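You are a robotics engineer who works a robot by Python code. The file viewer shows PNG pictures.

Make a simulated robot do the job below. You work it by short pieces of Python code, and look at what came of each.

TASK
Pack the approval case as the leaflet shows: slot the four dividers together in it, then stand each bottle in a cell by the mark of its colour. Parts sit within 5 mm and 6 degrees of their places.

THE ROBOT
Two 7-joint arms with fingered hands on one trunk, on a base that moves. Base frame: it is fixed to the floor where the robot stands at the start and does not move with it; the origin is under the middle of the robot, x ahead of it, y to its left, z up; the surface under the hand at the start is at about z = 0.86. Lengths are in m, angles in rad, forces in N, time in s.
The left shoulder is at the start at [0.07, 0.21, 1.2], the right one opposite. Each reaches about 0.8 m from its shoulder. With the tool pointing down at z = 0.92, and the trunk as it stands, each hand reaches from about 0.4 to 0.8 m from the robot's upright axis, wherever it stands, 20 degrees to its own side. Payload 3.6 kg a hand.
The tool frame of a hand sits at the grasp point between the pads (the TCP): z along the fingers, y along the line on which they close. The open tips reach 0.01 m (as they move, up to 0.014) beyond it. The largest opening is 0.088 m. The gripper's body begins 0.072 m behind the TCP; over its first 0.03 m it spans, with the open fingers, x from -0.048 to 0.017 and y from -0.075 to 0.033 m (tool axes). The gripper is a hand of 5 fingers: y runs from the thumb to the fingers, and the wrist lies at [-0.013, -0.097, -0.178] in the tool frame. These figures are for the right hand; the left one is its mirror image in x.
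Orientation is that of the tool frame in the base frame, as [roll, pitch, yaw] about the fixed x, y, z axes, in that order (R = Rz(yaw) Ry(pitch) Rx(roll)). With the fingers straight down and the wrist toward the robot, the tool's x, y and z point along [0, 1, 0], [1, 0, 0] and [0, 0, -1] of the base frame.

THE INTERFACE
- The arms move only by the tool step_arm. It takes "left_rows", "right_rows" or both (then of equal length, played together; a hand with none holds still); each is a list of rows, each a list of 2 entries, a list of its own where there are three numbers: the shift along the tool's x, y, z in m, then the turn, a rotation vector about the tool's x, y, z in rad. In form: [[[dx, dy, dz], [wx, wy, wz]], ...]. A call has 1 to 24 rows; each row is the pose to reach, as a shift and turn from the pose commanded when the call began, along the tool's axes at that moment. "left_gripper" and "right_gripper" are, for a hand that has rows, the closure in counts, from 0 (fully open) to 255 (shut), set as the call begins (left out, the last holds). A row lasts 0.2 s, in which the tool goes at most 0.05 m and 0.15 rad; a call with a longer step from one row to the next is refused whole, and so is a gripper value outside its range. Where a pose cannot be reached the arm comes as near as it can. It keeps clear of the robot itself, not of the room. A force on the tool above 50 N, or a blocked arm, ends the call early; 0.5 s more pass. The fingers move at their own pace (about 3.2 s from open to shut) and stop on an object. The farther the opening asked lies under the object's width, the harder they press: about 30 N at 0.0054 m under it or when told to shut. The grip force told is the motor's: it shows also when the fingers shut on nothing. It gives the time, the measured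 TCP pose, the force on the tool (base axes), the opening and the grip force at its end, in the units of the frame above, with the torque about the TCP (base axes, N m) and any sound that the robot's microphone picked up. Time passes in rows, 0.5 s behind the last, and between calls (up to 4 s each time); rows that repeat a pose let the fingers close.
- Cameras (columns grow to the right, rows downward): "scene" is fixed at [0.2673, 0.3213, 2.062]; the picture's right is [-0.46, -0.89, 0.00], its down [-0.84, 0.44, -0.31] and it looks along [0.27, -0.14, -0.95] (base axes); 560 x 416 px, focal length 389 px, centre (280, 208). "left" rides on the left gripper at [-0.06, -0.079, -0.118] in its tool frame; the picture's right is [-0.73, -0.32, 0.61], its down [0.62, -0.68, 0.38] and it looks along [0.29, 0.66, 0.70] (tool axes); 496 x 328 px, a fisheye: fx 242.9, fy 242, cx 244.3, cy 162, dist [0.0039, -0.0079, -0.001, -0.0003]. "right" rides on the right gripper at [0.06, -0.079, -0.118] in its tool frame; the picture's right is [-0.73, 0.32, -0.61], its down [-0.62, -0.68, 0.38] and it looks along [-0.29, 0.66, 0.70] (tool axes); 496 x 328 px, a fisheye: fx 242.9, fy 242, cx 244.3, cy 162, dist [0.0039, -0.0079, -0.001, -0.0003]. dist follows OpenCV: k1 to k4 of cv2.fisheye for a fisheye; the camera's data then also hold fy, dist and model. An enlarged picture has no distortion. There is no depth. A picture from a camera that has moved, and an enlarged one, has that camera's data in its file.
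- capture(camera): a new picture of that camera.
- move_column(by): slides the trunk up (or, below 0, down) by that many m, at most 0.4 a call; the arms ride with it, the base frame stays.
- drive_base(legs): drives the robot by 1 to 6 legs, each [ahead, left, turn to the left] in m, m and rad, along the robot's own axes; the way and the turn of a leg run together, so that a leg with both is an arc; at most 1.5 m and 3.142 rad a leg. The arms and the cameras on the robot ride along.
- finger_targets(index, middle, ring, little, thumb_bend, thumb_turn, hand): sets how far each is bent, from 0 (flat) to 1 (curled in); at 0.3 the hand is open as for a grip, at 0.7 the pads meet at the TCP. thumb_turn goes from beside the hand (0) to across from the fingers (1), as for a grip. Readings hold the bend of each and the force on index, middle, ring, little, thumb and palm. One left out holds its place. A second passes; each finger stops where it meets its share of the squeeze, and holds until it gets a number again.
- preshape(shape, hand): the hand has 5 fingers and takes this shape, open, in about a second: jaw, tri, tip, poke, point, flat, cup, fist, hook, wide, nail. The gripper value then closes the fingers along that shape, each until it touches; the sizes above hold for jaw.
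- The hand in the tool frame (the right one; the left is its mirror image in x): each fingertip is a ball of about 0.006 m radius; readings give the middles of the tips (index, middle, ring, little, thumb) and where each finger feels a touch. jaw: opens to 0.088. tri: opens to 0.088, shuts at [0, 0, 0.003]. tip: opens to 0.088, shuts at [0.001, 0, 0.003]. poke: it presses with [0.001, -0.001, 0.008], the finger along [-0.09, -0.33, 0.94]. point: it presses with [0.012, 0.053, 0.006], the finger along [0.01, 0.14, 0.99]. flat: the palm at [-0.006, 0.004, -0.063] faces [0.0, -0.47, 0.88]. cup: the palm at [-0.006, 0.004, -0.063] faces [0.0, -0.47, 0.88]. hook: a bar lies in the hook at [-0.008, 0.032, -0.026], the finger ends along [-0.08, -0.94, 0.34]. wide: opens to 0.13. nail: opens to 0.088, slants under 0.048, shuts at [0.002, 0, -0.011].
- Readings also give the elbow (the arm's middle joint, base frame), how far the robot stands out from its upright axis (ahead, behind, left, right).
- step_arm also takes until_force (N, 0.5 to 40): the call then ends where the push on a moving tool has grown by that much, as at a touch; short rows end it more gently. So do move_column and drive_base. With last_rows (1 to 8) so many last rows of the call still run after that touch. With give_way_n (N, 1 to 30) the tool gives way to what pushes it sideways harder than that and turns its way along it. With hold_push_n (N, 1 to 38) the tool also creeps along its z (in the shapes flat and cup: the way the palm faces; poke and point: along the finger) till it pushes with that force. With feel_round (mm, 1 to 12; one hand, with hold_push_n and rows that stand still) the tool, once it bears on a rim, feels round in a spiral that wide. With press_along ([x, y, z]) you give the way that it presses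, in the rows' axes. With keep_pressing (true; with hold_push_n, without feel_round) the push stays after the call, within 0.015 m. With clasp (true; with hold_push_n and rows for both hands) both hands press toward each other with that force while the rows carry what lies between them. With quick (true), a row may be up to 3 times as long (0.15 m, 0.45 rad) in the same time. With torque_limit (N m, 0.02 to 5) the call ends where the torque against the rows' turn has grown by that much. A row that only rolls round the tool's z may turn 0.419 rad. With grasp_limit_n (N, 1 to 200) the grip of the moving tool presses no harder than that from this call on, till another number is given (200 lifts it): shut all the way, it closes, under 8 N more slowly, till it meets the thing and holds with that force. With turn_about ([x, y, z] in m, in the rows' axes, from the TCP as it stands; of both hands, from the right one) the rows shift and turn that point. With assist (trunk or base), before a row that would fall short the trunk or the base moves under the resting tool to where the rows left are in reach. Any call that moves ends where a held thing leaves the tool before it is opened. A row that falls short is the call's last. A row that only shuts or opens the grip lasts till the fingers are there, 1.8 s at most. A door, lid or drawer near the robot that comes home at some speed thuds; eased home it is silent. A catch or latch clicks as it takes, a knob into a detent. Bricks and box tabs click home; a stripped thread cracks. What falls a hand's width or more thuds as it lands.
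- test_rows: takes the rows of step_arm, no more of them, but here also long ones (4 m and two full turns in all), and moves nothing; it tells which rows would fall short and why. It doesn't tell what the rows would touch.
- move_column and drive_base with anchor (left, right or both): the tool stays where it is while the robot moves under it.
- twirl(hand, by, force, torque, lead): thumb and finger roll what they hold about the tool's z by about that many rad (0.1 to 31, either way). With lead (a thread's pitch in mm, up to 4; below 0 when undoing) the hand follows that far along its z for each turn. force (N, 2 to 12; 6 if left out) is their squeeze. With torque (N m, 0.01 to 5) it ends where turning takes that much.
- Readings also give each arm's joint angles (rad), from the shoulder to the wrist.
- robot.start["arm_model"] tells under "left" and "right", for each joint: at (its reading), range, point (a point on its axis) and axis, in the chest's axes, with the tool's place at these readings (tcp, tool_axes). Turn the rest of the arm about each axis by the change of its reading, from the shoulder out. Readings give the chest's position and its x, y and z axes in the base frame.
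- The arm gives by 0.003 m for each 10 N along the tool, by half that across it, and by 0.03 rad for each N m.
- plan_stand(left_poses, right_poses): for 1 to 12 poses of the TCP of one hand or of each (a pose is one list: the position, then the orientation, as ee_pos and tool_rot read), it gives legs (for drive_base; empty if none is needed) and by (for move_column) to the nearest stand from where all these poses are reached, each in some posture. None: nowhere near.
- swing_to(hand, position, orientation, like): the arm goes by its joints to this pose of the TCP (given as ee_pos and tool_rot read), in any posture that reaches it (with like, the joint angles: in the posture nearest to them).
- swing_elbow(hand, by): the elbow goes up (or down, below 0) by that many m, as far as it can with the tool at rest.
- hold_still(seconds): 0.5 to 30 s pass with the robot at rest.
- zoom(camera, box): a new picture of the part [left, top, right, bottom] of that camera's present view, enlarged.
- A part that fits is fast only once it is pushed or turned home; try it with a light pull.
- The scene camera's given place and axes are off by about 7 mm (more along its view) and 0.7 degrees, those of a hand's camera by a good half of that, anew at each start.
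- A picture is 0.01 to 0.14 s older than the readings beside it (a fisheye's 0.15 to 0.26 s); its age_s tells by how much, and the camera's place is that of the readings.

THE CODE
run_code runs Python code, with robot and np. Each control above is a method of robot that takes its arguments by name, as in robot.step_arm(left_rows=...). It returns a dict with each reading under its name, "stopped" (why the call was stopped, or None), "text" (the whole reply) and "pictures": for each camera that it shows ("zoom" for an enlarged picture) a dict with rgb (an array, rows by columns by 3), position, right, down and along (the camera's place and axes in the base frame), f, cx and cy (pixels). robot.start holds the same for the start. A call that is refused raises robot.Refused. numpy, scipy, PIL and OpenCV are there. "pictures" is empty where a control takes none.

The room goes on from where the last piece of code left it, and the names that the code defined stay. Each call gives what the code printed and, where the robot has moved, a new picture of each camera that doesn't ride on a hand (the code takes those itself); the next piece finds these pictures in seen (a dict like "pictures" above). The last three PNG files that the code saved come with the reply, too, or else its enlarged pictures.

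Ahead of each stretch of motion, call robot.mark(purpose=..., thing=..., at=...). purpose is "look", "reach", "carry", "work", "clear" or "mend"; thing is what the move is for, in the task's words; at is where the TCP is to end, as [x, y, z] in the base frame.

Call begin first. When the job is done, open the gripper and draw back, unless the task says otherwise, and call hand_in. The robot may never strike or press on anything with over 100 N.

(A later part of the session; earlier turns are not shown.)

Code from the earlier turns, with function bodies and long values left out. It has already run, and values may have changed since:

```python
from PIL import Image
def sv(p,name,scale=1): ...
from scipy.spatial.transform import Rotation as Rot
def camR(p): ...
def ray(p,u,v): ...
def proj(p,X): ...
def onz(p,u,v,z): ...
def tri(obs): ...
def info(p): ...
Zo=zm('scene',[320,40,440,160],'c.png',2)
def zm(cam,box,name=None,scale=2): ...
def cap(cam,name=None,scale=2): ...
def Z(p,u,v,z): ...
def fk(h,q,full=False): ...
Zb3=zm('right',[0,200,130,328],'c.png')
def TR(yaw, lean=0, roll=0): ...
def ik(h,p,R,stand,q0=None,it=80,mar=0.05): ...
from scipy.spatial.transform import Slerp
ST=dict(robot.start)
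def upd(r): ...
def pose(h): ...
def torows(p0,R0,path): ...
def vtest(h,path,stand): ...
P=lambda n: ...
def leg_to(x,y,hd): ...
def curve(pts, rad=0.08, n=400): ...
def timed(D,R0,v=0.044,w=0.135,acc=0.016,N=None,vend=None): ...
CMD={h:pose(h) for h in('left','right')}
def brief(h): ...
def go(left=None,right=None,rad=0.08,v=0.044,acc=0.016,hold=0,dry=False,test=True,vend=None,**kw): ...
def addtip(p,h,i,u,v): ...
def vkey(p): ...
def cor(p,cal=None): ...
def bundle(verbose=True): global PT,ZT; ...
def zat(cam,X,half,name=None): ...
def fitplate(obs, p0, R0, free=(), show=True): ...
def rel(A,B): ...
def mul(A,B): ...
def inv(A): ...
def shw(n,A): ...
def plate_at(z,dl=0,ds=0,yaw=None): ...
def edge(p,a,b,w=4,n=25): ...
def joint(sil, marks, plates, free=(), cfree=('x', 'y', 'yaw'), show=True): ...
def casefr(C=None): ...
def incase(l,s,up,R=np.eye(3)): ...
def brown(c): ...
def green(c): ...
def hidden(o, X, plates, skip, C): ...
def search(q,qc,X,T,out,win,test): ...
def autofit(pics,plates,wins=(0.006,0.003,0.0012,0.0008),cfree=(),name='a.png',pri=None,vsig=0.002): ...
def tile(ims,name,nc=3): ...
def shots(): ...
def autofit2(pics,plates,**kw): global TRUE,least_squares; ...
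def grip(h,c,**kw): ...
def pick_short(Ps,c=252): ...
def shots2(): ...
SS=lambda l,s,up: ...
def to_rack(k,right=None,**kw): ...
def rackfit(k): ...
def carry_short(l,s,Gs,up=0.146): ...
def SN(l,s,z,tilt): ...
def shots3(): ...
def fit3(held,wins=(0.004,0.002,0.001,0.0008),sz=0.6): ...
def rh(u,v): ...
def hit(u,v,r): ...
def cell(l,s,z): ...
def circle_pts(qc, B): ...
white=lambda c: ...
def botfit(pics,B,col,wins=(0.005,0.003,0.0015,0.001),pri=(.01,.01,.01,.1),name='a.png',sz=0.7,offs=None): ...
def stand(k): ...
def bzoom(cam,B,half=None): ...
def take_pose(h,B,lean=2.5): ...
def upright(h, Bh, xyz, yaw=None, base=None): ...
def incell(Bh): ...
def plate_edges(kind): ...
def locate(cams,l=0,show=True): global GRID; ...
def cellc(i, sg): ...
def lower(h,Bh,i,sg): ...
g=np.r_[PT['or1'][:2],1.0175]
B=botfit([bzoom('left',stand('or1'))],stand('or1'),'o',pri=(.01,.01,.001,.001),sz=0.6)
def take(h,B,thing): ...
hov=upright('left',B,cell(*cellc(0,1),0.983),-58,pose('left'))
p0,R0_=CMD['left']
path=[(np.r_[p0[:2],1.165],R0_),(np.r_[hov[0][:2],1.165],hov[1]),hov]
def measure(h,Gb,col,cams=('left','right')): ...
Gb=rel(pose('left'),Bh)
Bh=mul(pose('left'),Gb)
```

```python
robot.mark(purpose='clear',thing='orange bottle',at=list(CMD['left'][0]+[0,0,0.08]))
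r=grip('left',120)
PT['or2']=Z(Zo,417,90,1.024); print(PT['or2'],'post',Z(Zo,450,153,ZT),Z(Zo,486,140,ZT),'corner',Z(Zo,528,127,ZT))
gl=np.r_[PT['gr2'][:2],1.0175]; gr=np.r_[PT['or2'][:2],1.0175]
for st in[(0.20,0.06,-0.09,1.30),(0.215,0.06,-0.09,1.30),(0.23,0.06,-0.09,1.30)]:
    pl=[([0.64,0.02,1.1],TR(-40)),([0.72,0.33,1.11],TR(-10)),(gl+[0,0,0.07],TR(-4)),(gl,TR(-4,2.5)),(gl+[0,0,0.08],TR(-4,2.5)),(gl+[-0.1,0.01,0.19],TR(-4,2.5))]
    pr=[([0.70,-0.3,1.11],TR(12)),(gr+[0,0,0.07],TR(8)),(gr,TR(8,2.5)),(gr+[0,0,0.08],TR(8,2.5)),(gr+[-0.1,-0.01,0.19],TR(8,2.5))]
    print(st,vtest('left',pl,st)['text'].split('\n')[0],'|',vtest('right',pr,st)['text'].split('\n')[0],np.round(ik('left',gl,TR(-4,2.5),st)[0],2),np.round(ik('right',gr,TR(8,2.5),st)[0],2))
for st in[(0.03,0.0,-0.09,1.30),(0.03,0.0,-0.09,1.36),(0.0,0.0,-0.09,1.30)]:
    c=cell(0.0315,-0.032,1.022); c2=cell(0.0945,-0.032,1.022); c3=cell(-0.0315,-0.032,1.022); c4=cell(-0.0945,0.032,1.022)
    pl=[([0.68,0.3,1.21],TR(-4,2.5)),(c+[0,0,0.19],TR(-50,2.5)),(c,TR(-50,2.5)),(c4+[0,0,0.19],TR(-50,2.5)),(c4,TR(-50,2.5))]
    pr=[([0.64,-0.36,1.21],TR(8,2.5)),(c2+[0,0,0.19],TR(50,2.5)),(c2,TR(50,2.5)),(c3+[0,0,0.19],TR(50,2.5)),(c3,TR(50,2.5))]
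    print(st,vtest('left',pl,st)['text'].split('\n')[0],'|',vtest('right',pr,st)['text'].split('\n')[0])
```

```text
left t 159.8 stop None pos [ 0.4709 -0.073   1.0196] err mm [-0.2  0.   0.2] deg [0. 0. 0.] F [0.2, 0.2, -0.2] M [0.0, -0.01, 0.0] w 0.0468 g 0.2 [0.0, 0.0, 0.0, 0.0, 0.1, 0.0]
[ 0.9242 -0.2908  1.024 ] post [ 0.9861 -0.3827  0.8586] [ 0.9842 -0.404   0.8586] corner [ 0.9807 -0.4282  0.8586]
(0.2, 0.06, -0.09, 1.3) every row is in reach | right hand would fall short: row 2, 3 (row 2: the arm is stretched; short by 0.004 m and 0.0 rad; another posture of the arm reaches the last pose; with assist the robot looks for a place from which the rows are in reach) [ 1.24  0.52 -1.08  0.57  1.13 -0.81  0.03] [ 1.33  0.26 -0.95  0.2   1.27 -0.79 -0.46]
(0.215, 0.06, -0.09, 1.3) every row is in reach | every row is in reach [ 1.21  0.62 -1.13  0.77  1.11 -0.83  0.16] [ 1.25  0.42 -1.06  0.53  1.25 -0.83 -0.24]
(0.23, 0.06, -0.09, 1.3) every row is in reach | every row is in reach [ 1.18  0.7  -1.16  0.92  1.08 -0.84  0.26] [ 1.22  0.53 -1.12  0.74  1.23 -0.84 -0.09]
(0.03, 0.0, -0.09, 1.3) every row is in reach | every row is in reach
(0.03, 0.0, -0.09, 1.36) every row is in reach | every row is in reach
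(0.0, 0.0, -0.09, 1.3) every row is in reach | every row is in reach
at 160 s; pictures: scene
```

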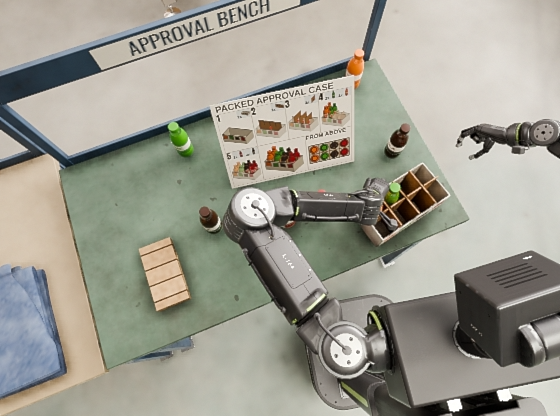

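```python
for z in(0.15,0.3): print([Z(Zb3,u,v,z)[:2] for u,v in[(80,668),(393,708),(430,285),(640,345)]])
a=zm('left',[400,150,496,328],'a.png',1.5); b=zm('right',[0,200,130,328],'b.png',1.5)
```

```text
[array([-0.0923,  0.1289]), array([-0.0904, -0.1336]), array([0.2133, 0.149 ]), array([ 0.2296, -0.1215])]
[array([-0.0288,  0.1164]), array([-0.0271, -0.1127]), array([0.2379, 0.1339]), array([ 0.2521, -0.1021])]
at 160 s; pictures: a.png, b.png
```

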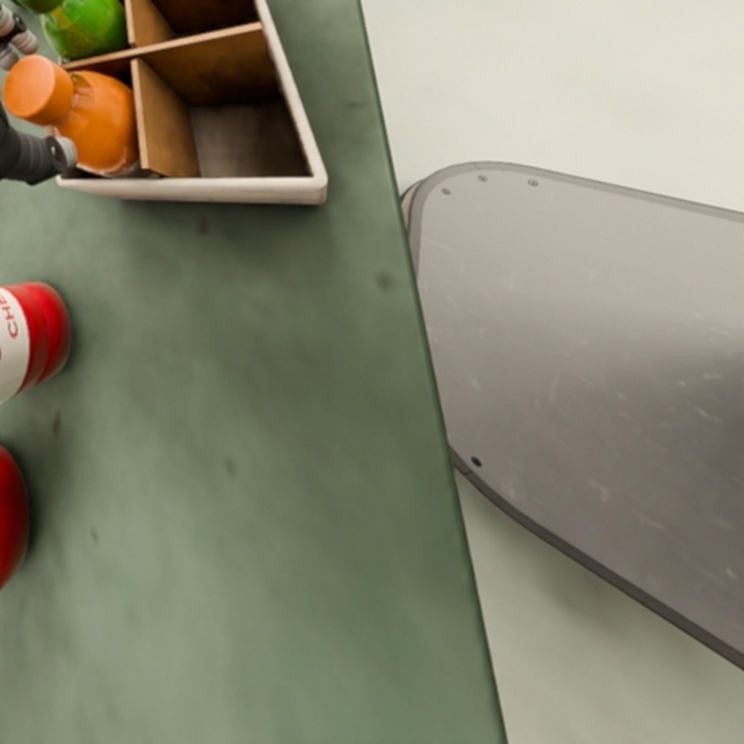

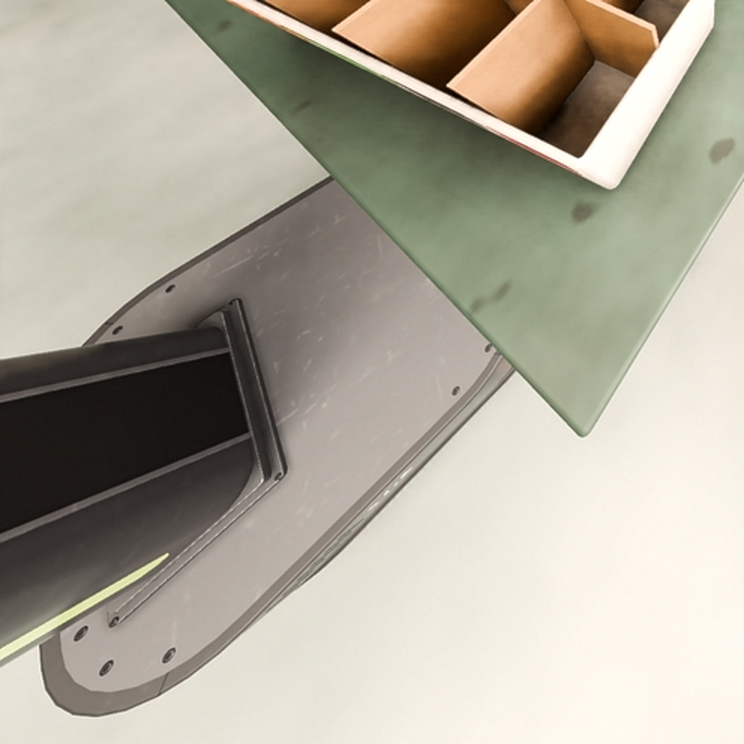

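```python
p0,R0_=CMD['left']
robot.mark(purpose='reach',thing='far green and orange bottles',at=list(gl))
r=go(left=[(np.r_[p0[:2],1.10],R0_),([0.52,-0.03,1.11],TR(-50))],right=[([0.47,-0.385,1.12],TR(0))],rad=0.035,left_gripper=100,right_gripper=100)
def drive(x,y,hd):
    h0=ST['robot x, y, heading'][2]
    r=upd(robot.drive_base(legs=[leg_to(x,y,hd)])); print(r['stopped'],ST['robot x, y, heading'],ST['chest position'],ST['time'])
    for h in CMD: CMD[h]=pose(h); brief(h)
    return r
r=drive(0.222,0.055,-0.07)
```

```text
left t 162.2 stop None pos [ 0.5176 -0.031   1.1093] err mm [-2.4 -1.  -0.7] deg [ 0.08 -0.15  0.11] F [0.0, 0.1, -0.7] M [-0.04, -0.04, -0.01] w 0.0535 g 0.0 [0.0, 0.0, 0.1, 0.0, 0.0, 0.0]
right t 162.2 stop None pos [ 0.467  -0.3843  1.1209] err mm [-3.   0.7  0.9] deg [ 0.34 -0.44 -0.16] F [0.7, 0.9, -0.2] M [0.0, -0.03, 0.01] w 0.0523 g 0.0 [0.1, 0.0, 0.1, 0.0, 0.0, 0.1]
{"left joints allow a turn about the tool's z of": [2.269, -2.269], "right joints allow a turn about the tool's z of": [1.571, -1.396]}
None [0.2217, 0.0462, -0.079] [0.2243, 0.0509, 1.2991] 163.9
left t 163.9 stop None pos [0.6805 0.0571 1.1113] err mm [0. 0. 0.] deg [0. 0. 0.] F [0.6, -0.8, -0.5] M [0.01, -0.01, 0.03] w 0.0535 g 0.1 [0.0, 0.1, 0.0, 0.0, 0.0, 0.1]
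right t 163.9 stop None pos [ 0.7092 -0.3006  1.1229] err mm [0. 0. 0.] deg [0. 0. 0.] F [0.1, 0.5, -0.1] M [0.0, 0.0, 0.0] w 0.0523 g 0.0 [0.0, 0.0, 0.0, 0.2, 0.1, 0.0]
at 164 s; pictures: scene
```

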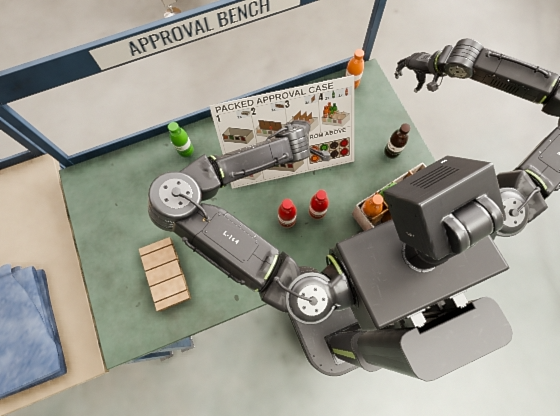

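```python
pl=[([0.79,0.335,1.125],TR(-14)),(gl+[0,0.003,0.085],TR(-5)),(gl+[0,0,0.035],TR(-5))]
pr=[([0.80,-0.305,1.12],TR(11)),(gr+[0,-0.002,0.085],TR(10)),(gr+[0,0,0.035],TR(10))]
go(left=pl+[(gl,TR(-5,2.5))],right=pr+[(gr,TR(10,2.5))],rad=[0.1,0.04,0.01],dry=True)
r=go(left=pl,right=pr,rad=[0.1,0.04]); print(ST['left_joint angles'],ST['right_joint angles'])
BL=botfit([bzoom('left',stand('gr2'))],stand('gr2'),'g',pri=(.01,.01,.001,.001),sz=0.6)
BR=botfit([bzoom('right',stand('or2'))],stand('or2'),'o',pri=(.01,.01,.001,.001),sz=0.6,name='b.png')
```

```text
rows 15 ok
left t 168.2 stop None pos [0.9639 0.347  1.05  ] err mm [ 4.4 -0.3 -2.5] deg [-0.1   0.22 -0.15] F [-0.2, 0.7, 1.2] M [0.0, -0.01, -0.03] w 0.0535 g 0.0 [0.0, 0.1, 0.1, 0.0, 0.0, 0.0]
right t 168.2 stop None pos [ 0.9285 -0.2915  1.051 ] err mm [ 4.3 -0.7 -1.5] deg [-0.12  0.36  0.04] F [0.1, 0.5, 0.1] M [0.02, 0.0, 0.01] w 0.0523 g 0.1 [0.1, 0.0, 0.1, 0.0, 0.1, 0.1]
{"left joints allow a turn about the tool's z of": [0.349, -1.047], "right joints allow a turn about the tool's z of": [1.222, -0.175]}
[1.607, 0.653, -1.969, 0.827, 1.742, -0.679, 0.185] [1.538, 0.539, -1.805, 0.724, 1.812, -0.744, -0.119]
base [0.9587 0.3488 0.8586] top [0.9587 0.3488 1.0236] tilt [-0.  0.] n [51] out 0
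base [ 0.9232 -0.291   0.8598] top [ 0.9232 -0.291   1.0248] tilt [ 0.01 -0.  ] n [79] out 3
at 168 s; pictures: scene, a.png, b.png
```

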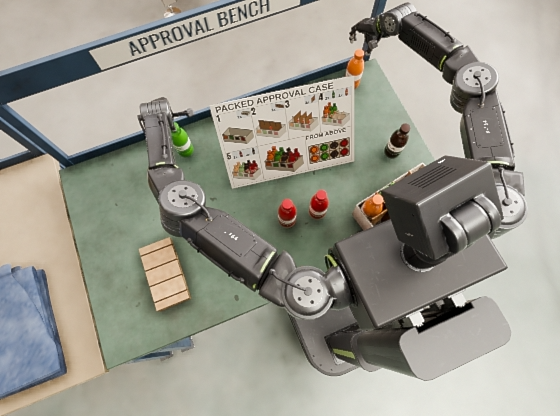

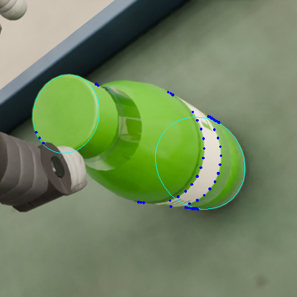

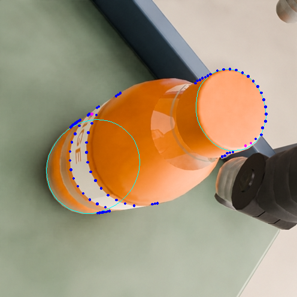

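```python
for h in CMD: CMD[h]=(pose(h)[0],Slerp([0,1],Rot.from_matrix([CMD[h][1],pose(h)[1]]))(0.6).as_matrix())
tl=take_pose('left',BL); tr=take_pose('right',BR); tr=(tr[0]+[0,0,0.0008],tr[1])
robot.mark(purpose='reach',thing='far green and orange bottles',at=list(tl[0]))
go(left=[tl],right=[tr],left_gripper=145,right_gripper=145)
Z1=[[[0,0,0],[0,0,0]]]
r=upd(robot.step_arm(left_rows=Z1,right_rows=Z1,left_gripper=255,right_gripper=255,grasp_limit_n=18))
for h in CMD: brief(h); print(ST[h+'_fingertips'])
BL=botfit([bzoom('left',BL)],BL,'g',pri=(.005,.005,.002,.05),sz=0.6)
BR=botfit([bzoom('right',BR)],BR,'o',pri=(.005,.005,.002,.05),sz=0.6,name='b.png')
GL=rel(pose('left'),BL); GR=rel(pose('right'),BR); print(GL[0]+GL[1][:,2]*.165,GR[0]+GR[1][:,2]*.165)
```

```text
left t 169.4 stop None pos [0.9582 0.3479 1.0178] err mm [-0.5 -0.9  0.6] deg [-0.07  0.4  -0.06] F [0.3, 0.7, 0.4] M [0.02, -0.01, 0.04] w 0.0372 g 0.1 [0.1, 0.0, 0.0, 0.0, 0.0, 0.0]
right t 169.4 stop None pos [ 0.9216 -0.289   1.0176] err mm [-1.6  2.  -0.4] deg [-0.27  0.07  0.02] F [0.2, -0.3, -0.5] M [0.0, -0.03, -0.01] w 0.0379 g 0.1 [0.0, 0.1, 0.0, 0.0, 0.0, 0.0]
{"left joints allow a turn about the tool's z of": [0.0, -1.222], "right joints allow a turn about the tool's z of": [0.0, -0.175]}
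left t 171.3 stop None pos [0.9579 0.3481 1.0177] err mm [-0.8 -0.7  0.5] deg [-0.07  0.4  -0.06] F [-0.4, 0.4, 0.6] M [-0.04, 0.0, -0.01] w 0.0241 g 12.8 [6.0, 5.2, 0.1, 0.0, 10.7, 0.0]
[[-0.0068, 0.0163, 0.0031], [0.0073, 0.0152, 0.0028], [0.021, -0.0056, -0.0517], [0.0298, -0.0064, -0.0557], [0.0001, -0.0187, 0.0023]]
right t 171.3 stop None pos [ 0.9217 -0.2891  1.0178] err mm [-1.5  1.9 -0.2] deg [-0.16  0.09  0.02] F [0.2, 0.2, -0.7] M [0.01, 0.02, 0.01] w 0.0215 g 18.4 [7.2, 8.0, 0.1, 0.0, 15.1, 0.0]
[[0.0083, 0.017, 0.0031], [-0.0078, 0.0172, 0.0033], [-0.0209, -0.0049, -0.0522], [-0.0302, -0.0057, -0.0564], [-0.0001, -0.018, 0.0022]]
base [0.9587 0.349  0.8585] top [0.9593 0.3494 1.0235] tilt [0.21 0.12] n [72] out 2
base [ 0.9244 -0.29    0.859 ] top [ 0.9238 -0.29    1.024 ] tilt [-0.22  0.  ] n [81] out 0
[ 0.0014  0.0015 -0.0057] [-0.0013  0.0021 -0.0061]
at 171 s; pictures: scene, a.png, b.png
```

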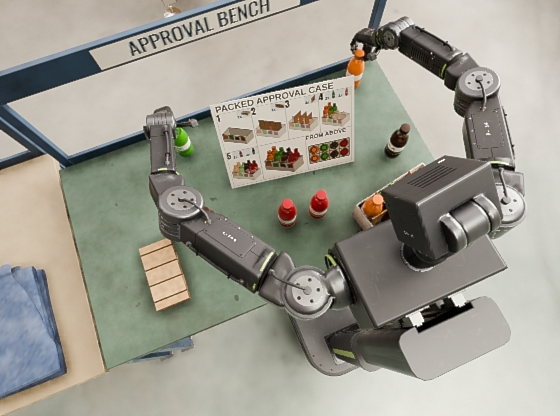

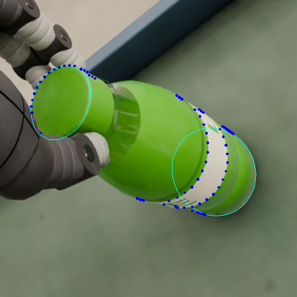

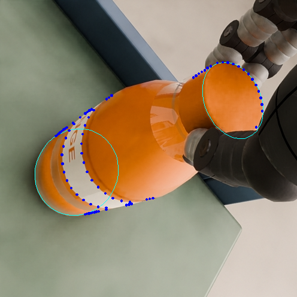

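```python
robot.mark(purpose='carry',thing='far green and orange bottles',at=list(cell(0.0315,-0.032,1.022)))
pl=[(tl[0]+[0,0,0.11],tl[1]),(tl[0]+[-0.12,0.012,0.197],tl[1])]; pr=[(tr[0]+[0,0,0.11],tr[1]),(tr[0]+[-0.12,-0.018,0.197],tr[1])]
r=go(left=pl,right=pr,rad=0.07,acc=0.008,vend=0.008)
for h in CMD: print(ST[h+'_fingertips'],ST[h+'_joint angles'])
BL=mul(pose('left'),GL); BR=mul(pose('right'),GR)
BL=botfit([bzoom('left',BL)],BL,'g',pri=(.008,.008,.003,.1),sz=0.6)
BR=botfit([bzoom('right',BR)],BR,'o',pri=(.008,.008,.003,.1),sz=0.6,name='b.png')
GL=rel(pose('left'),BL); GR=rel(pose('right'),BR); print(GL[0]+GL[1][:,2]*.165,GR[0]+GR[1][:,2]*.165)
```

```text
left t 174.1 stop None pos [0.838  0.3608 1.2151] err mm [-0.7 -0.   0.9] deg [ 0.12 -0.07 -0.  ] F [0.3, -0.3, -3.5] M [0.01, -0.01, 0.0] w 0.0212 g 17.9 [7.2, 7.5, 0.0, 0.1, 14.7, 0.1]
right t 174.1 stop None pos [ 0.8019 -0.3073  1.2153] err mm [-1.3  1.7  0.3] deg [-0.27  0.07  0.02] F [0.2, -0.9, -3.3] M [-0.01, 0.0, -0.02] w 0.0213 g 17.7 [7.0, 7.6, 0.0, 0.1, 14.9, 0.0]
{'left_touch': [[-0.0062, 0.0128, 0.0028], [0.0059, 0.0121, 0.0029], None, None, [-0.0015, -0.0153, 0.0022]], 'right_touch': [[0.0059, 0.0138, 0.003], [-0.0078, 0.014, 0.003], None, None, [0.0005, -0.0138, 0.0018]], "left joints allow a turn about the tool's z of": [1.222, -1.396], "right joints allow a turn about the tool's z of": [1.571, -1.047]}
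[[-0.0075, 0.0155, 0.0035], [0.0073, 0.0152, 0.0028], [0.0209, -0.004, -0.0553], [0.031, -0.0041, -0.058], [0.0001, -0.0187, 0.0023]] [2.18, 1.11, -2.091, 1.642, 1.485, -0.981, 0.559]
[[0.0083, 0.017, 0.0031], [-0.0078, 0.0172, 0.0033], [-0.0213, -0.0042, -0.0552], [-0.0317, -0.005, -0.0595], [-0.0001, -0.018, 0.0022]] [2.026, 1.051, -1.911, 1.576, 1.602, -0.967, 0.291]
base [0.8426 0.3601 1.0554] top [0.8398 0.3597 1.2204] tilt [-0.95 -0.13] n [74] out 2
base [ 0.8038 -0.3078  1.057 ] top [ 0.8029 -0.3076  1.222 ] tilt [-0.31  0.07] n [82] out 0
[-0.0009  0.0022 -0.0052] [-0.0005  0.0012 -0.0067]
at 174 s; pictures: scene, a.png, b.png
```

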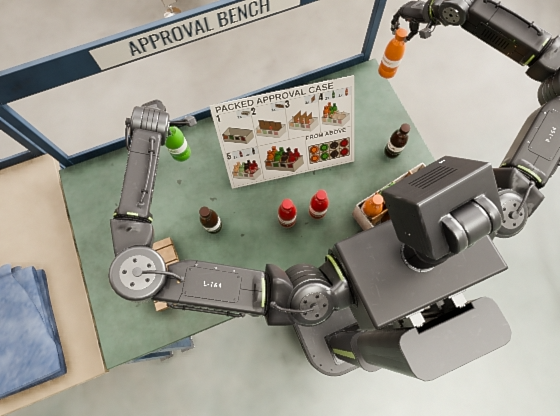

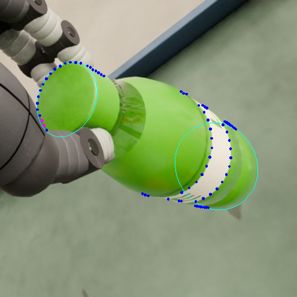

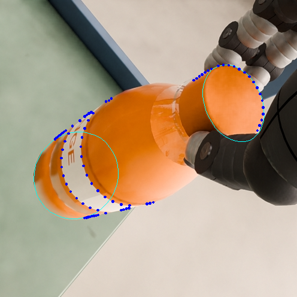

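```python
robot.mark(purpose='carry',thing='green bottle',at=list(cell(0.0315,-0.032,1.022)))
r=drive(0.025,0.0,-0.079)
BL=mul(pose('left'),GL); BR=mul(pose('right'),GR)
BL=botfit([bzoom('left',BL)],BL,'g',pri=(.008,.008,.003,.1),sz=0.5)
BR=botfit([bzoom('right',BR)],BR,'o',pri=(.008,.008,.003,.1),sz=0.5,name='b.png')
GL=rel(pose('left'),BL); GR=rel(pose('right'),BR); print(GL[0]+GL[1][:,2]*.165,GR[0]+GR[1][:,2]*.165)
hov=upright('left',BL,cell(*cellc(1,-1),0.984),-45,pose('left'))
path=[([0.56,0.06,1.215],TR(-30,2.5)),(np.r_[hov[0][:2],1.215],hov[1]),hov]
go(left=path+[(hov[0]-[0,0,0.12],hov[1])],rad=[0.15,0.025,0.01],dry=True);
```

```text
None [0.0293, 0.0074, -0.077] [0.033, 0.0045, 1.2981] 176.6
left t 176.6 stop None pos [0.6448 0.3162 1.2143] err mm [0. 0. 0.] deg [0. 0. 0.] F [-0.6, 0.3, -2.5] M [0.02, 0.0, 0.02] w 0.0212 g 18.0 [7.2, 7.6, 0.1, 0.1, 14.7, 0.0]
right t 176.6 stop None pos [ 0.6084 -0.3518  1.2139] err mm [0. 0. 0.] deg [0. 0. 0.] F [-0.4, -0.4, -3.1] M [-0.01, 0.01, 0.03] w 0.0209 g 18.1 [8.7, 7.9, 0.1, 0.0, 15.2, 0.1]
base [0.6459 0.3154 1.0535] top [0.6446 0.3164 1.2185] tilt [-0.47  0.37] n [74] out 1
base [ 0.6098 -0.3527  1.0563] top [ 0.6082 -0.3526  1.2213] tilt [-0.57  0.04] n [77] out 0
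[ 0.0002 -0.0001 -0.0042] [-0.0008 -0.0001 -0.0074]
rows 19 ok
at 177 s; pictures: scene, a.png, b.png
```

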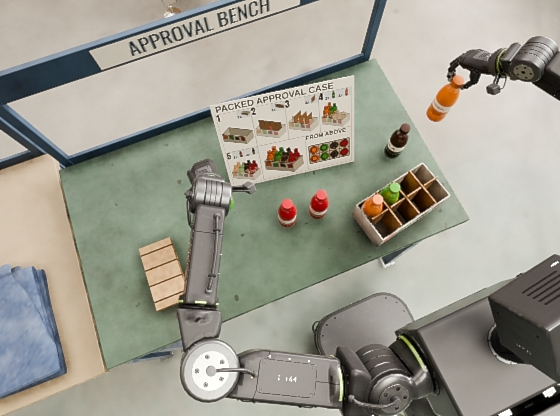

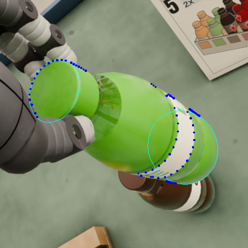

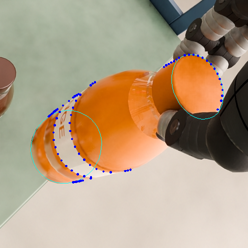

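```python
r=go(left=path,rad=[0.15,0.025],acc=0.012,vend=0.009); print(ST['left_fingertips'])
Bh=measure('left',GL,'g',cams=('left',)); print(cellc(1,-1)); G_=rel(TRUE['left'],Bh); print(G_[0]+G_[1][:,2]*.165)
try: incell(botfit([bzoom('left',Bh),bzoom('scene',Bh)],Bh,'g',pri=(.008,.008,.003,.1),sz=0.7))
except Exception as e: print(e)
```

```text
left t 181.1 stop None pos [ 0.4125 -0.1464  1.1445] err mm [ 0.9 -0.6 -0.3] deg [-0.14  0.16  0.19] F [0.7, 0.1, -1.8] M [0.0, 0.01, 0.01] w 0.0212 g 17.8 [8.3, 8.5, 0.0, 0.1, 15.6, 0.0]
{'left_touch': [[-0.0061, 0.0129, 0.0026], [0.0059, 0.0122, 0.0029], None, None, [0.0005, -0.0147, 0.0025]], 'right_touch': [[0.0049, 0.0144, 0.0028], [-0.0072, 0.0139, 0.0026], None, None, [-0.001, -0.0134, 0.0018]], "left joints allow a turn about the tool's z of": [2.269, -1.222]}
[[-0.007, 0.016, 0.0035], [0.0076, 0.0164, 0.0028], [0.0209, -0.004, -0.0553], [0.031, -0.0041, -0.058], [0.0009, -0.0191, 0.0018]]
n {-4: 18, -3: 30, -2: 62, -1: 45, 0: 78, 1: 46, 2: 19, 3: 74} out 2 [('left', array([-3.2, -1.7,  0.5,  1. , -7.3, -0.7]))] {'x': -0.0, 'y': -0.0, 'yaw': 0.4}
L top [ -0.9   0.4 -23.7] rot [-0.14  0.1  -0.12] low corners [array([123.8,   0.4,  86.1]), array([-125.2,    0.9,   86.6])]
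S top [ 62.6  -1.3 -24.1] rot [ 0.03 -0.52  0.7 ] low corners [array([60.8, 60.2, 85.9]), array([ 62.3, -62.8,  85.8])]
S top [ -1.2   0.5 -24. ] rot [ 0.01 -0.01 -0.94] low corners [array([-0.2, 62. , 86. ]), array([ -2.2, -61. ,  86. ])]
S top [-63.9   0.5 -23.9] rot [ 0.11 -0.12  0.03] low corners [array([-64.1,  61.8,  86.2]), array([-64.1, -61.2,  86. ])]
base [ 0.4095 -0.1487  0.9854] top [ 0.4095 -0.1489  1.1504] tilt [ 0.01 -0.07] n [44] out 4
in case: base [ 27.6 -33.9 -36. ] top [  27.4  -33.8 -201. ]
(np.float64(0.03064760455597506), np.float64(-0.031670431416981476))
[-0.001   0.0002 -0.0046]
base [ 0.4096 -0.1487  0.9858] top [ 0.409  -0.1487  1.1508] tilt [-0.2  -0.01] n [46, 1] out 3
in case: base [ 27.6 -33.7 -36.4] top [  27.6  -34.3 -201.4]
at 181 s; pictures: scene, a.png
```

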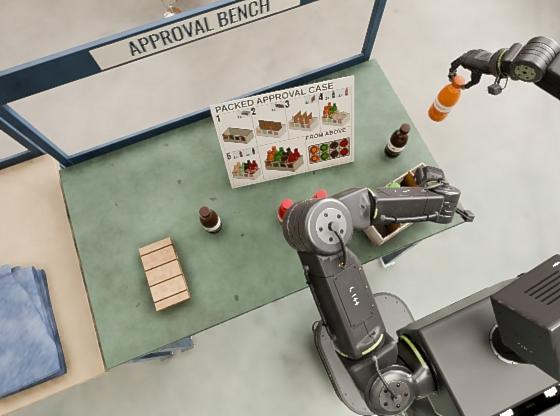

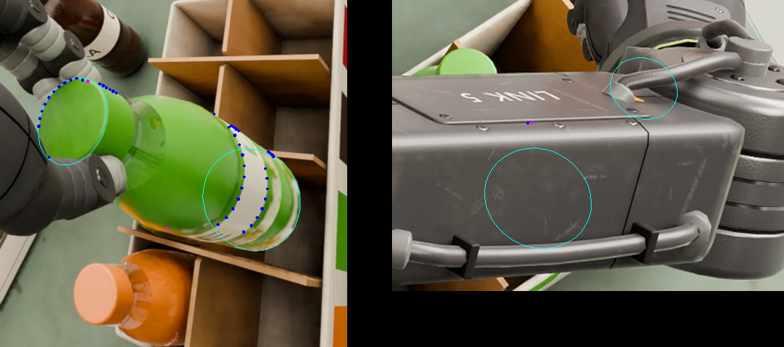

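```python
Gb=rel(pose('left'),Bh)
r=lower('left',Bh,1,-1)
Bh=mul(pose('left'),Gb); incell(Bh); sv(bzoom('left',Bh),'a.png',0.7)
```

```text
left t 186.9 stop None pos [ 0.4124 -0.1433  1.0214] err mm [-1.  -1.   1.5] deg [-0.2   0.05  0.31] F [-0.8, 0.8, 0.9] M [-0.04, 0.01, 0.0] w 0.02 g 18.4 [8.0, 7.8, 0.0, 0.0, 15.3, 0.0]
{'left_touch': [[-0.0061, 0.014, 0.003], [0.0057, 0.0135, 0.0035], None, None, [-0.001, -0.0153, 0.0014]], 'right_touch': [[0.005, 0.0141, 0.0028], [-0.0066, 0.0141, 0.003], None, None, [0.0001, -0.0139, 0.0019]], "left joints allow a turn about the tool's z of": [0.873, -1.222]}
in case: base [ 30.3 -33.3  87.1] top [ 30.5 -33.7 -77.9]
at 187 s; pictures: scene, a.png
```

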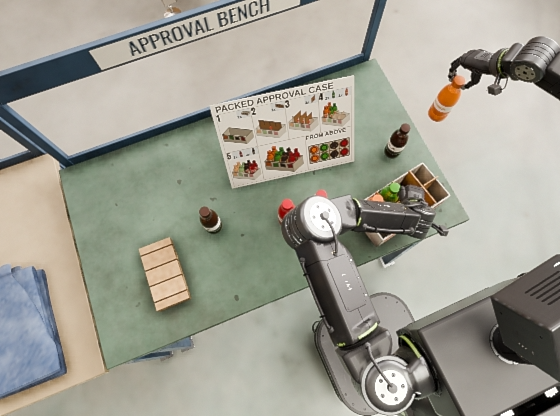

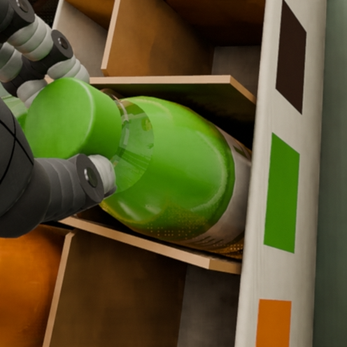

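```python
robot.mark(purpose='clear',thing='green bottle',at=list(CMD['left'][0]+[0,0,0.08]))
r=grip('left',125)
BR=mul(pose('right'),GR); p0,R0_=CMD['left']; g=np.r_[PT['cola1'][:2],1.0175]
hov=upright('right',BR,cell(*cellc(0,-1),0.984),50,pose('right'))
pl=[(np.r_[p0[:2],1.10],R0_),([0.55,0.1,1.105],TR(-22)),(g+[0,0,0.085],TR(5)),(g+[0,0,0.035],TR(5))]
pr=[([0.54,-0.25,1.215],TR(22,2.5)),([0.47,-0.16,1.215],TR(38,2.5)),(np.r_[hov[0][:2],1.215],hov[1]),hov]
T=go(left=pl,right=pr,rad=[0.04,0.15,0.025],acc=0.012,vend=0.009,dry=True)
def body(h,P_,bottle):
    sx=-1 if h=='left' else 1
    pts=[[0,0,0],[0,0.03,-0.05],[sx*0.06,-0.079,-0.118],[0,-0.097,-0.178]]+([[0,0,0.08],[0,0,0.15]] if bottle else [])
    return np.array([P_[0]+P_[1]@np.array(a) for a in pts])
def gap(T,bl,br): return min(np.linalg.norm(body('left',a,bl)[:,None]-body('right',b,br)[None],axis=2).min() for a,b in zip(T['left'],T['right']))
print('gap',gap(T,False,True)); assert gap(T,False,True)>0.15
go(right=pr+[(hov[0]-[0,0,0.12],hov[1])],left=pl+[(g,TR(5,2.5))],rad=[0.04,0.15,0.025,0.01],dry=True)
robot.mark(purpose='carry',thing='orange bottle',at=list(hov[0]-[0,0,0.12]))
r=go(left=pl,right=pr,rad=[0.04,0.15,0.025],acc=0.012,vend=0.009,left_gripper=100); print(ST['right_fingertips'])
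Bh=measure('right',GR,'o',cams=('right',)); print(cellc(0,-1)); G_=rel(TRUE['right'],Bh); print(G_[0]+G_[1][:,2]*.165)
incell(botfit([bzoom('right',Bh),bzoom('scene',Bh)],Bh,'o',pri=(.008,.008,.003,.1),sz=0.7))
```

```text
left t 188.7 stop None pos [ 0.4138 -0.1435  1.0216] err mm [ 0.4 -1.2  1.7] deg [-0.07  0.09  0.31] F [0.4, -0.2, -0.5] M [0.0, -0.05, 0.0] w 0.0441 g 0.1 [0.0, 0.0, 0.0, 0.0, 0.0, 0.0]
rows 19 ok
gap 0.20945283524516797
rows 19 ok
left t 194.0 stop None pos [0.6657 0.3708 1.053 ] err mm [-0.5 -2.2  0.5] deg [ 0.07 -0.09 -0.  ] F [0.1, -0.3, -0.1] M [0.01, 0.0, 0.02] w 0.0527 g 0.1 [0.0, 0.0, 0.0, 0.0, 0.1, 0.1]
right t 194.0 stop None pos [ 0.4037 -0.0809  1.1412] err mm [-1.1 -0.1 -0.4] deg [-0.01 -0.25  0.15] F [0.1, -0.8, -2.4] M [-0.03, 0.01, 0.0] w 0.021 g 18.4 [7.7, 8.9, 0.1, 0.0, 15.3, 0.0]
{'right_touch': [[0.0042, 0.0135, 0.0026], [-0.0074, 0.0139, 0.0027], None, None, [-0.0008, -0.0146, 0.0014]], "left joints allow a turn about the tool's z of": [1.222, -1.571], "right joints allow a turn about the tool's z of": [2.967, -2.967]}
[[0.0074, 0.0169, 0.0033], [-0.0078, 0.0172, 0.0033], [-0.0213, -0.0042, -0.0552], [-0.0317, -0.005, -0.0595], [-0.0021, -0.0178, 0.0011]]
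n {-4: 10, -3: 26, -2: 75, -1: 80, 0: 72, 1: 59, 2: 111, 3: 71} out 30 [('right', array([-1.9,  0. , -0.3, -0.9, -1. ,  2. ]))] {'x': -0.0, 'y': 0.2, 'yaw': 0.3}
L top [ -1.    0.6 -24. ] rot [-0.07 -0.07  0.06] low corners [array([123.3,   0.9,  86.1]), array([-125.7,    0.6,   85.9])]
S top [ 62.2  -0.  -24.2] rot [-0.01  0.28  1.72] low corners [array([60.9, 61.5, 85.8]), array([ 64.6, -61.5,  85.8])]
S top [ -0.8   0.3 -24.2] rot [ 0.02 -0.09 -1.1 ] low corners [array([ 0.2, 61.8, 85.9]), array([ -2.1, -61.2,  85.8])]
S top [-63.8   0.5 -24. ] rot [-0.02 -0.08 -0.08] low corners [array([-63.9,  62. ,  86. ]), array([-64., -61.,  86.])]
base [ 0.403  -0.0834  0.9836] top [ 0.4019 -0.0832  1.1486] tilt [-0.4   0.09] n [65] out 1
in case: base [ 93.  -34.  -34.2] top [  93.4  -35.2 -199.2]
(np.float64(0.09491544327827006), np.float64(-0.03150757063947165))
[-0.0016 -0.0016 -0.0076]
base [ 0.4021 -0.0837  0.9828] top [ 0.403  -0.0827  1.1478] tilt [0.31 0.34] n [65, 52] out 4
in case: base [ 92.8 -35.  -33.4] top [  93.7  -34.  -198.4]
at 194 s; pictures: scene, a.png
```

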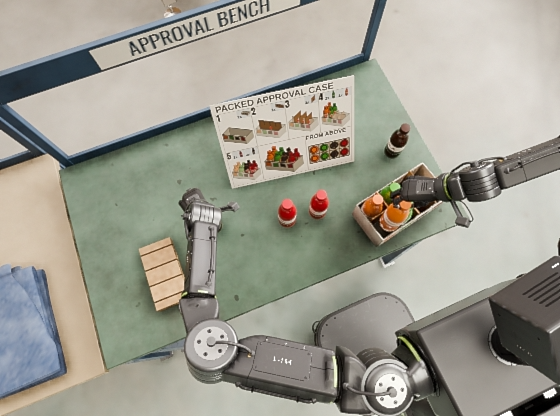

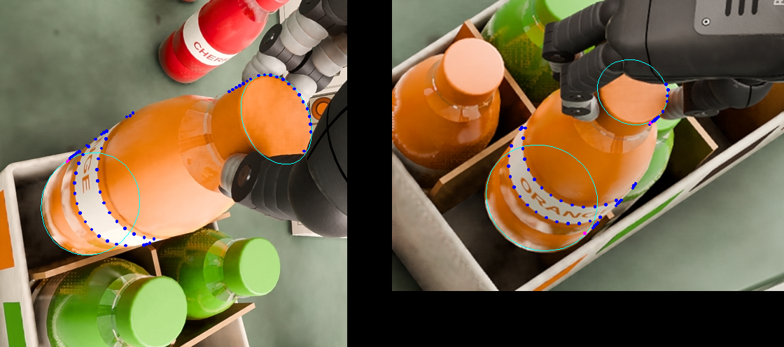

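```python
Bh=(Bh[0]+[-0.0005,0,0],Rot.from_rotvec(np.cross(Bh[1][:,2],[0,0,1.])).as_matrix()@Bh[1])
Gb=rel(pose('right'),Bh)
r=lower('right',Bh,0,-1)
Bh=mul(pose('right'),Gb); incell(Bh); sv(bzoom('right',Bh),'b.png',0.7)
B1=botfit([bzoom('left',stand('cola1'))],stand('cola1'),'c',pri=(.01,.01,.001,.001),sz=0.6)
```

```text
right t 199.8 stop stopped in row 19 (right hand): the force on the tool changed by as much as was asked; the commanded pose now lies on the row's line, as far along as the tool got pos [ 0.4078 -0.0786  1.0223] err mm [0. 0. 0.] deg [0. 0. 0.] F [0.2, -0.8, -1.9] M [0.04, 0.03, -0.01] w 0.021 g 18.1 [9.0, 8.8, 0.1, 0.0, 16.1, 0.0]
{'right_touch': [[0.0051, 0.0138, 0.0033], [-0.0059, 0.013, 0.0033], None, None, [0.0008, -0.0147, 0.0024]], "right joints allow a turn about the tool's z of": [0.698, -0.349], 'stopped in row 19 (right hand)': "the force on the tool changed by as much as was asked; the commanded pose now lies on the row's line, as far along as the tool got"}
in case: base [ 94.8 -30.3  84.7] top [ 95.  -30.2 -80.3]
base [0.6658 0.3742 0.859 ] top [0.6658 0.3743 1.024 ] tilt [0.   0.01] n [53] out 0
at 200 s; pictures: scene, b.png, a.png
```

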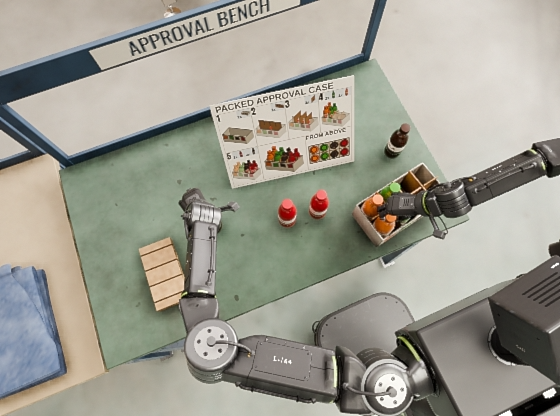

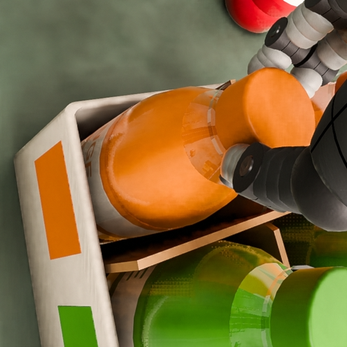

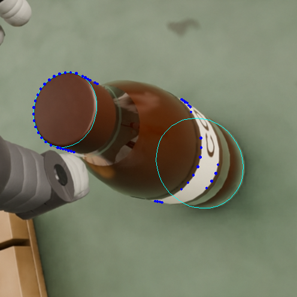

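```python
robot.mark(purpose='clear',thing='orange bottle',at=list(CMD['right'][0]+[0,0,0.08]))
r=grip('right',125)
PT['cola2']=np.array([0.6245,-0.2714,1.024]); g2=np.r_[PT['cola2'][:2],1.0175]; p0,R0_=CMD['right']
robot.mark(purpose='reach',thing='cola bottle',at=list(g2))
r=go(right=[(np.r_[p0[:2],1.095],R0_),(g2+[0,0,0.078],TR(20)),(g2+[0,0,0.035],TR(20))],rad=[0.035,0.035],right_gripper=100)
B2=botfit([bzoom('right',stand('cola2'))],stand('cola2'),'c',pri=(.01,.01,.001,.001),sz=0.6,name='b.png')
B1=botfit([bzoom('left',stand('cola1'))],stand('cola1'),'c',pri=(.01,.01,.001,.001),name=None)
```

```text
right t 201.5 stop None pos [ 0.4075 -0.0785  1.0219] err mm [-0.3  0.1 -0.4] deg [ 0.04 -0.04  0.11] F [-0.4, 0.2, -0.4] M [0.02, 0.01, 0.01] w 0.0445 g 0.1 [0.0, 0.0, 0.1, 0.0, 0.0, 0.0]
right t 204.4 stop None pos [ 0.6233 -0.2734  1.054 ] err mm [-1.2 -2.   1.5] deg [ 0.29 -0.11  0.06] F [0.4, -0.2, -0.1] M [-0.01, -0.01, 0.02] w 0.0528 g 0.0 [0.1, 0.0, 0.0, 0.0, 0.1, 0.0]
{"right joints allow a turn about the tool's z of": [1.92, -1.222]}
base [ 0.6247 -0.2738  0.8586] top [ 0.6247 -0.2738  1.0236] tilt [0. 0.] n [62] out 0
base [0.6647 0.3743 0.8586] top [0.6647 0.3743 1.0236] tilt [-0.    0.01] n [60] out 0
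at 204 s; pictures: scene, b.png
```

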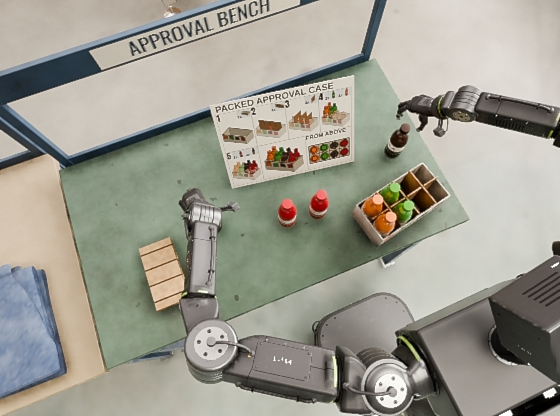

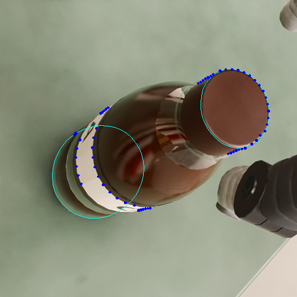

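```python
tl=take_pose('left',B1); tr=take_pose('right',B2); tl=(tl[0]-[0,0,0.0005],tl[1])
robot.mark(purpose='reach',thing='cola bottles',at=list(tr[0]))
go(left=[tl],right=[tr],left_gripper=145,right_gripper=145)
r=upd(robot.step_arm(left_rows=Z1,right_rows=Z1,left_gripper=255,right_gripper=255,grasp_limit_n=18))
for h in CMD:
    brief(h); f=ST[h+'_finger forces']; tp=np.array(ST[h+'_fingertips']); print(tp[[0,1,4]].tolist())
    assert f[4]>8 and min(f[:2])>3 and tp[0,1]-tp[4,1]>0.027
GL=rel(pose('left'),B1); GR=rel(pose('right'),B2)
hov=upright('right',B2,cell(*cellc(2,1),0.984),45,pose('right'))
pr=[(np.r_[tr[0][:2],1.17],tr[1]),(np.r_[hov[0][:2],1.17],hov[1]),hov]
pl=[(np.r_[tl[0][:2],1.215],tl[1]),([0.63,0.27,1.215],TR(-8,2.5))]
go(right=pr+[(hov[0]-[0,0,0.12],hov[1])],left=pl,rad=[0.05,0.02,0.01],dry=True)
robot.mark(purpose='carry',thing='cola bottle',at=list(hov[0]-[0,0,0.12]))
r=go(left=pl,right=pr,rad=[0.05,0.02],acc=0.009,vend=0.008); print(ST['right_fingertips'],ST['left_fingertips'])
Bh=measure('right',GR,'c',cams=('right',)); print(cellc(2,1)); G_=rel(TRUE['right'],Bh); print(G_[0]+G_[1][:,2]*.165)
Bh2=botfit([bzoom('right',Bh),bzoom('scene',Bh)],Bh,'c',pri=(.008,.008,.003,.1),sz=0.7); incell(Bh2)
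```

```text
left t 205.8 stop None pos [0.6655 0.3753 1.0154] err mm [ 0.2 -1.3 -0.6] deg [-0.05 -0.06 -0.06] F [-0.3, 0.0, -0.7] M [-0.01, -0.05, -0.02] w 0.0377 g 0.1 [0.0, 0.0, 0.0, 0.0, 0.0, 0.1]
right t 205.8 stop None pos [ 0.6243 -0.2731  1.0165] err mm [-1.6 -1.3  0.8] deg [0.01 0.31 0.07] F [-0.1, 1.2, -0.7] M [0.03, 0.03, 0.0] w 0.0366 g 0.1 [0.0, 0.0, 0.1, 0.1, 0.0, 0.0]
{"left joints allow a turn about the tool's z of": [0.175, -1.745], "right joints allow a turn about the tool's z of": [2.094, 0.0]}
left t 207.6 stop None pos [0.6659 0.3755 1.0152] err mm [ 0.6 -1.1 -0.8] deg [-0.17 -0.07 -0.06] F [-0.8, 0.0, -1.0] M [0.0, 0.0, 0.02] w 0.0239 g 12.3 [6.4, 5.0, 0.0, 0.1, 11.2, 0.1]
[[-0.007, 0.0165, 0.0025], [0.0063, 0.0151, 0.0026], [0.0001, -0.0195, 0.0015]]
right t 207.6 stop None pos [ 0.6246 -0.2731  1.0164] err mm [-1.3 -1.3  0.7] deg [0.01 0.31 0.07] F [1.2, -0.4, -0.7] M [0.03, 0.01, 0.01] w 0.0216 g 12.6 [7.3, 4.5, 0.0, 0.0, 11.2, 0.1]
[[0.0085, 0.0172, 0.0038], [-0.0068, 0.0156, 0.0032], [-0.0006, -0.0177, 0.0023]]
rows 13 ok
left t 211.3 stop None pos [0.6301 0.2705 1.2141] err mm [ 0.1  0.5 -0.9] deg [ 0.04 -0.12 -0.07] F [0.2, 0.5, -3.3] M [-0.01, 0.0, 0.02] w 0.0201 g 18.3 [9.2, 7.8, 0.0, 0.1, 16.6, 0.0]
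right t 211.3 stop None pos [ 0.4803 -0.2021  1.1422] err mm [-0.1 -1.2  0.4] deg [ 0.04  0.04 -0.13] F [0.0, -0.2, -3.1] M [0.03, -0.01, -0.01] w 0.0197 g 18.3 [10.6, 7.6, 0.1, 0.0, 16.3, 0.1]
{'left_touch': [[-0.0073, 0.013, 0.0032], [0.0059, 0.012, 0.003], None, None, [0.0001, -0.0161, 0.0019]], 'right_touch': [[0.0064, 0.0144, 0.0047], [-0.0053, 0.0136, 0.0045], None, None, [0.0001, -0.0139, 0.0022]], "left joints allow a turn about the tool's z of": [1.396, -1.396], "right joints allow a turn about the tool's z of": [2.618, -1.745]}
[[0.0085, 0.0172, 0.0038], [-0.0079, 0.0152, 0.0032], [-0.0211, -0.0031, -0.0547], [-0.0304, -0.0048, -0.0585], [-0.0015, -0.0184, 0.0013]] [[-0.0069, 0.0158, 0.0028], [0.0063, 0.0151, 0.0026], [0.0214, -0.0053, -0.055], [0.0318, -0.004, -0.0596], [0.0001, -0.0193, 0.0026]]
n {-4: 36, -3: 25, -2: 63, -1: 50, 0: 172, 1: 64, 2: 101, 3: 64} out 47 [('right', array([-0.8, -0.4, -0.4, -1.6, -1.3, -1.5]))] {'x': 0.0, 'y': 0.0, 'yaw': 0.5}
L top [ -0.7   0.6 -24.2] rot [0.06 0.3  0.03] low corners [array([124.4,   0.6,  85.1]), array([-124.6,    0.5,   86.4])]
S top [ 62.1   1.  -24.3] rot [0.07 0.01 1.72] low corners [array([60.3, 62.4, 85.8]), array([ 64. , -60.6,  85.6])]
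S top [ -0.8   0.8 -24.5] rot [ 0.17 -0.12 -0.92] low corners [array([-0. , 61.9, 85.7]), array([ -2. , -61.1,  85.3])]
S top [-63.8  -1.3 -24.3] rot [-0.09 -0.03  0.1 ] low corners [array([-64. ,  60.4,  85.6]), array([-63.8, -62.6,  85.8])]
base [ 0.4805 -0.2032  0.9845] top [ 0.4791 -0.2005  1.1495] tilt [-0.49  0.92] n [37] out 1
in case: base [-33.6  31.7 -35.1] top [ -30.9   30.5 -200.1]
(np.float64(-0.032079231538954145), np.float64(0.0321584160319823))
[ 0.002   0.0015 -0.0075]
base [ 0.48   -0.2039  0.9853] top [ 0.4786 -0.2007  1.1502] tilt [-0.48  1.11] n [36, 56] out 5
in case: base [-34.3  31.  -35.9] top [ -31.    30.  -200.9]
at 211 s; pictures: scene, a.png
```

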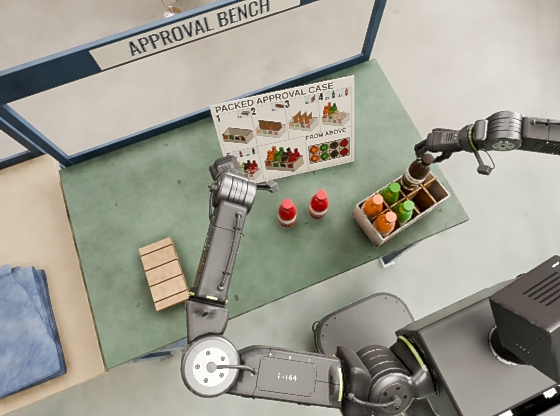

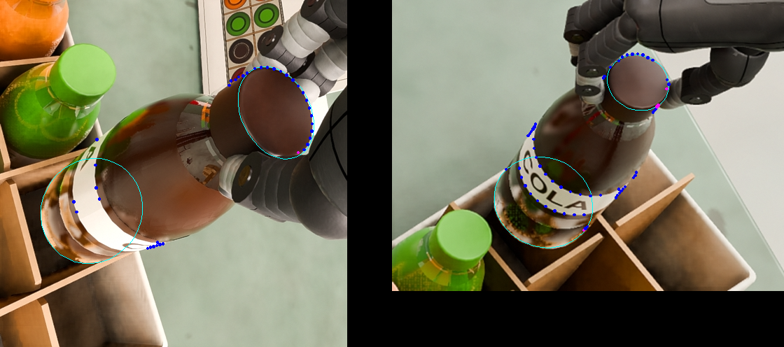

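```python
Bh=Bh2; Gb=rel(pose('right'),Bh)
r=lower('right',Bh,2,1)
Bh=mul(pose('right'),Gb); incell(Bh); sv(bzoom('right',Bh),'b.png',0.6)
BL=mul(pose('left'),GL); BL=botfit([bzoom('left',BL)],BL,'c',pri=(.008,.008,.003,.1),sz=0.5); GL=rel(pose('left'),BL); print(GL[0]+GL[1][:,2]*.165)
```

```text
right t 217.4 stop stopped in row 19 (right hand): the force on the tool changed by as much as was asked; the commanded pose now lies on the row's line, as far along as the tool got pos [ 0.4802 -0.204   1.0203] err mm [0. 0. 0.] deg [0. 0. 0.] F [0.0, 0.2, -0.4] M [0.02, -0.05, -0.01] w 0.0195 g 17.7 [11.8, 6.7, 0.0, 0.0, 16.8, 0.0]
{'left_touch': [[-0.0062, 0.0134, 0.0033], [0.0067, 0.0121, 0.0027], None, None, [0.0012, -0.0151, 0.0019]], 'right_touch': [[0.0074, 0.0139, 0.004], [-0.0037, 0.0131, 0.0031], None, None, [0.0023, -0.0138, 0.0015]], "right joints allow a turn about the tool's z of": [2.793, 0.0], 'stopped in row 19 (right hand)': "the force on the tool changed by as much as was asked; the commanded pose now lies on the row's line, as far along as the tool got"}
in case: base [-33.6  29.9  86. ] top [-33.   29.7 -79. ]
base [0.6303 0.2708 1.0579] top [0.63   0.2702 1.2229] tilt [-0.08 -0.22] n [50] out 4
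[-0.0005  0.0003 -0.0089]
at 217 s; pictures: scene, b.png, a.png
```

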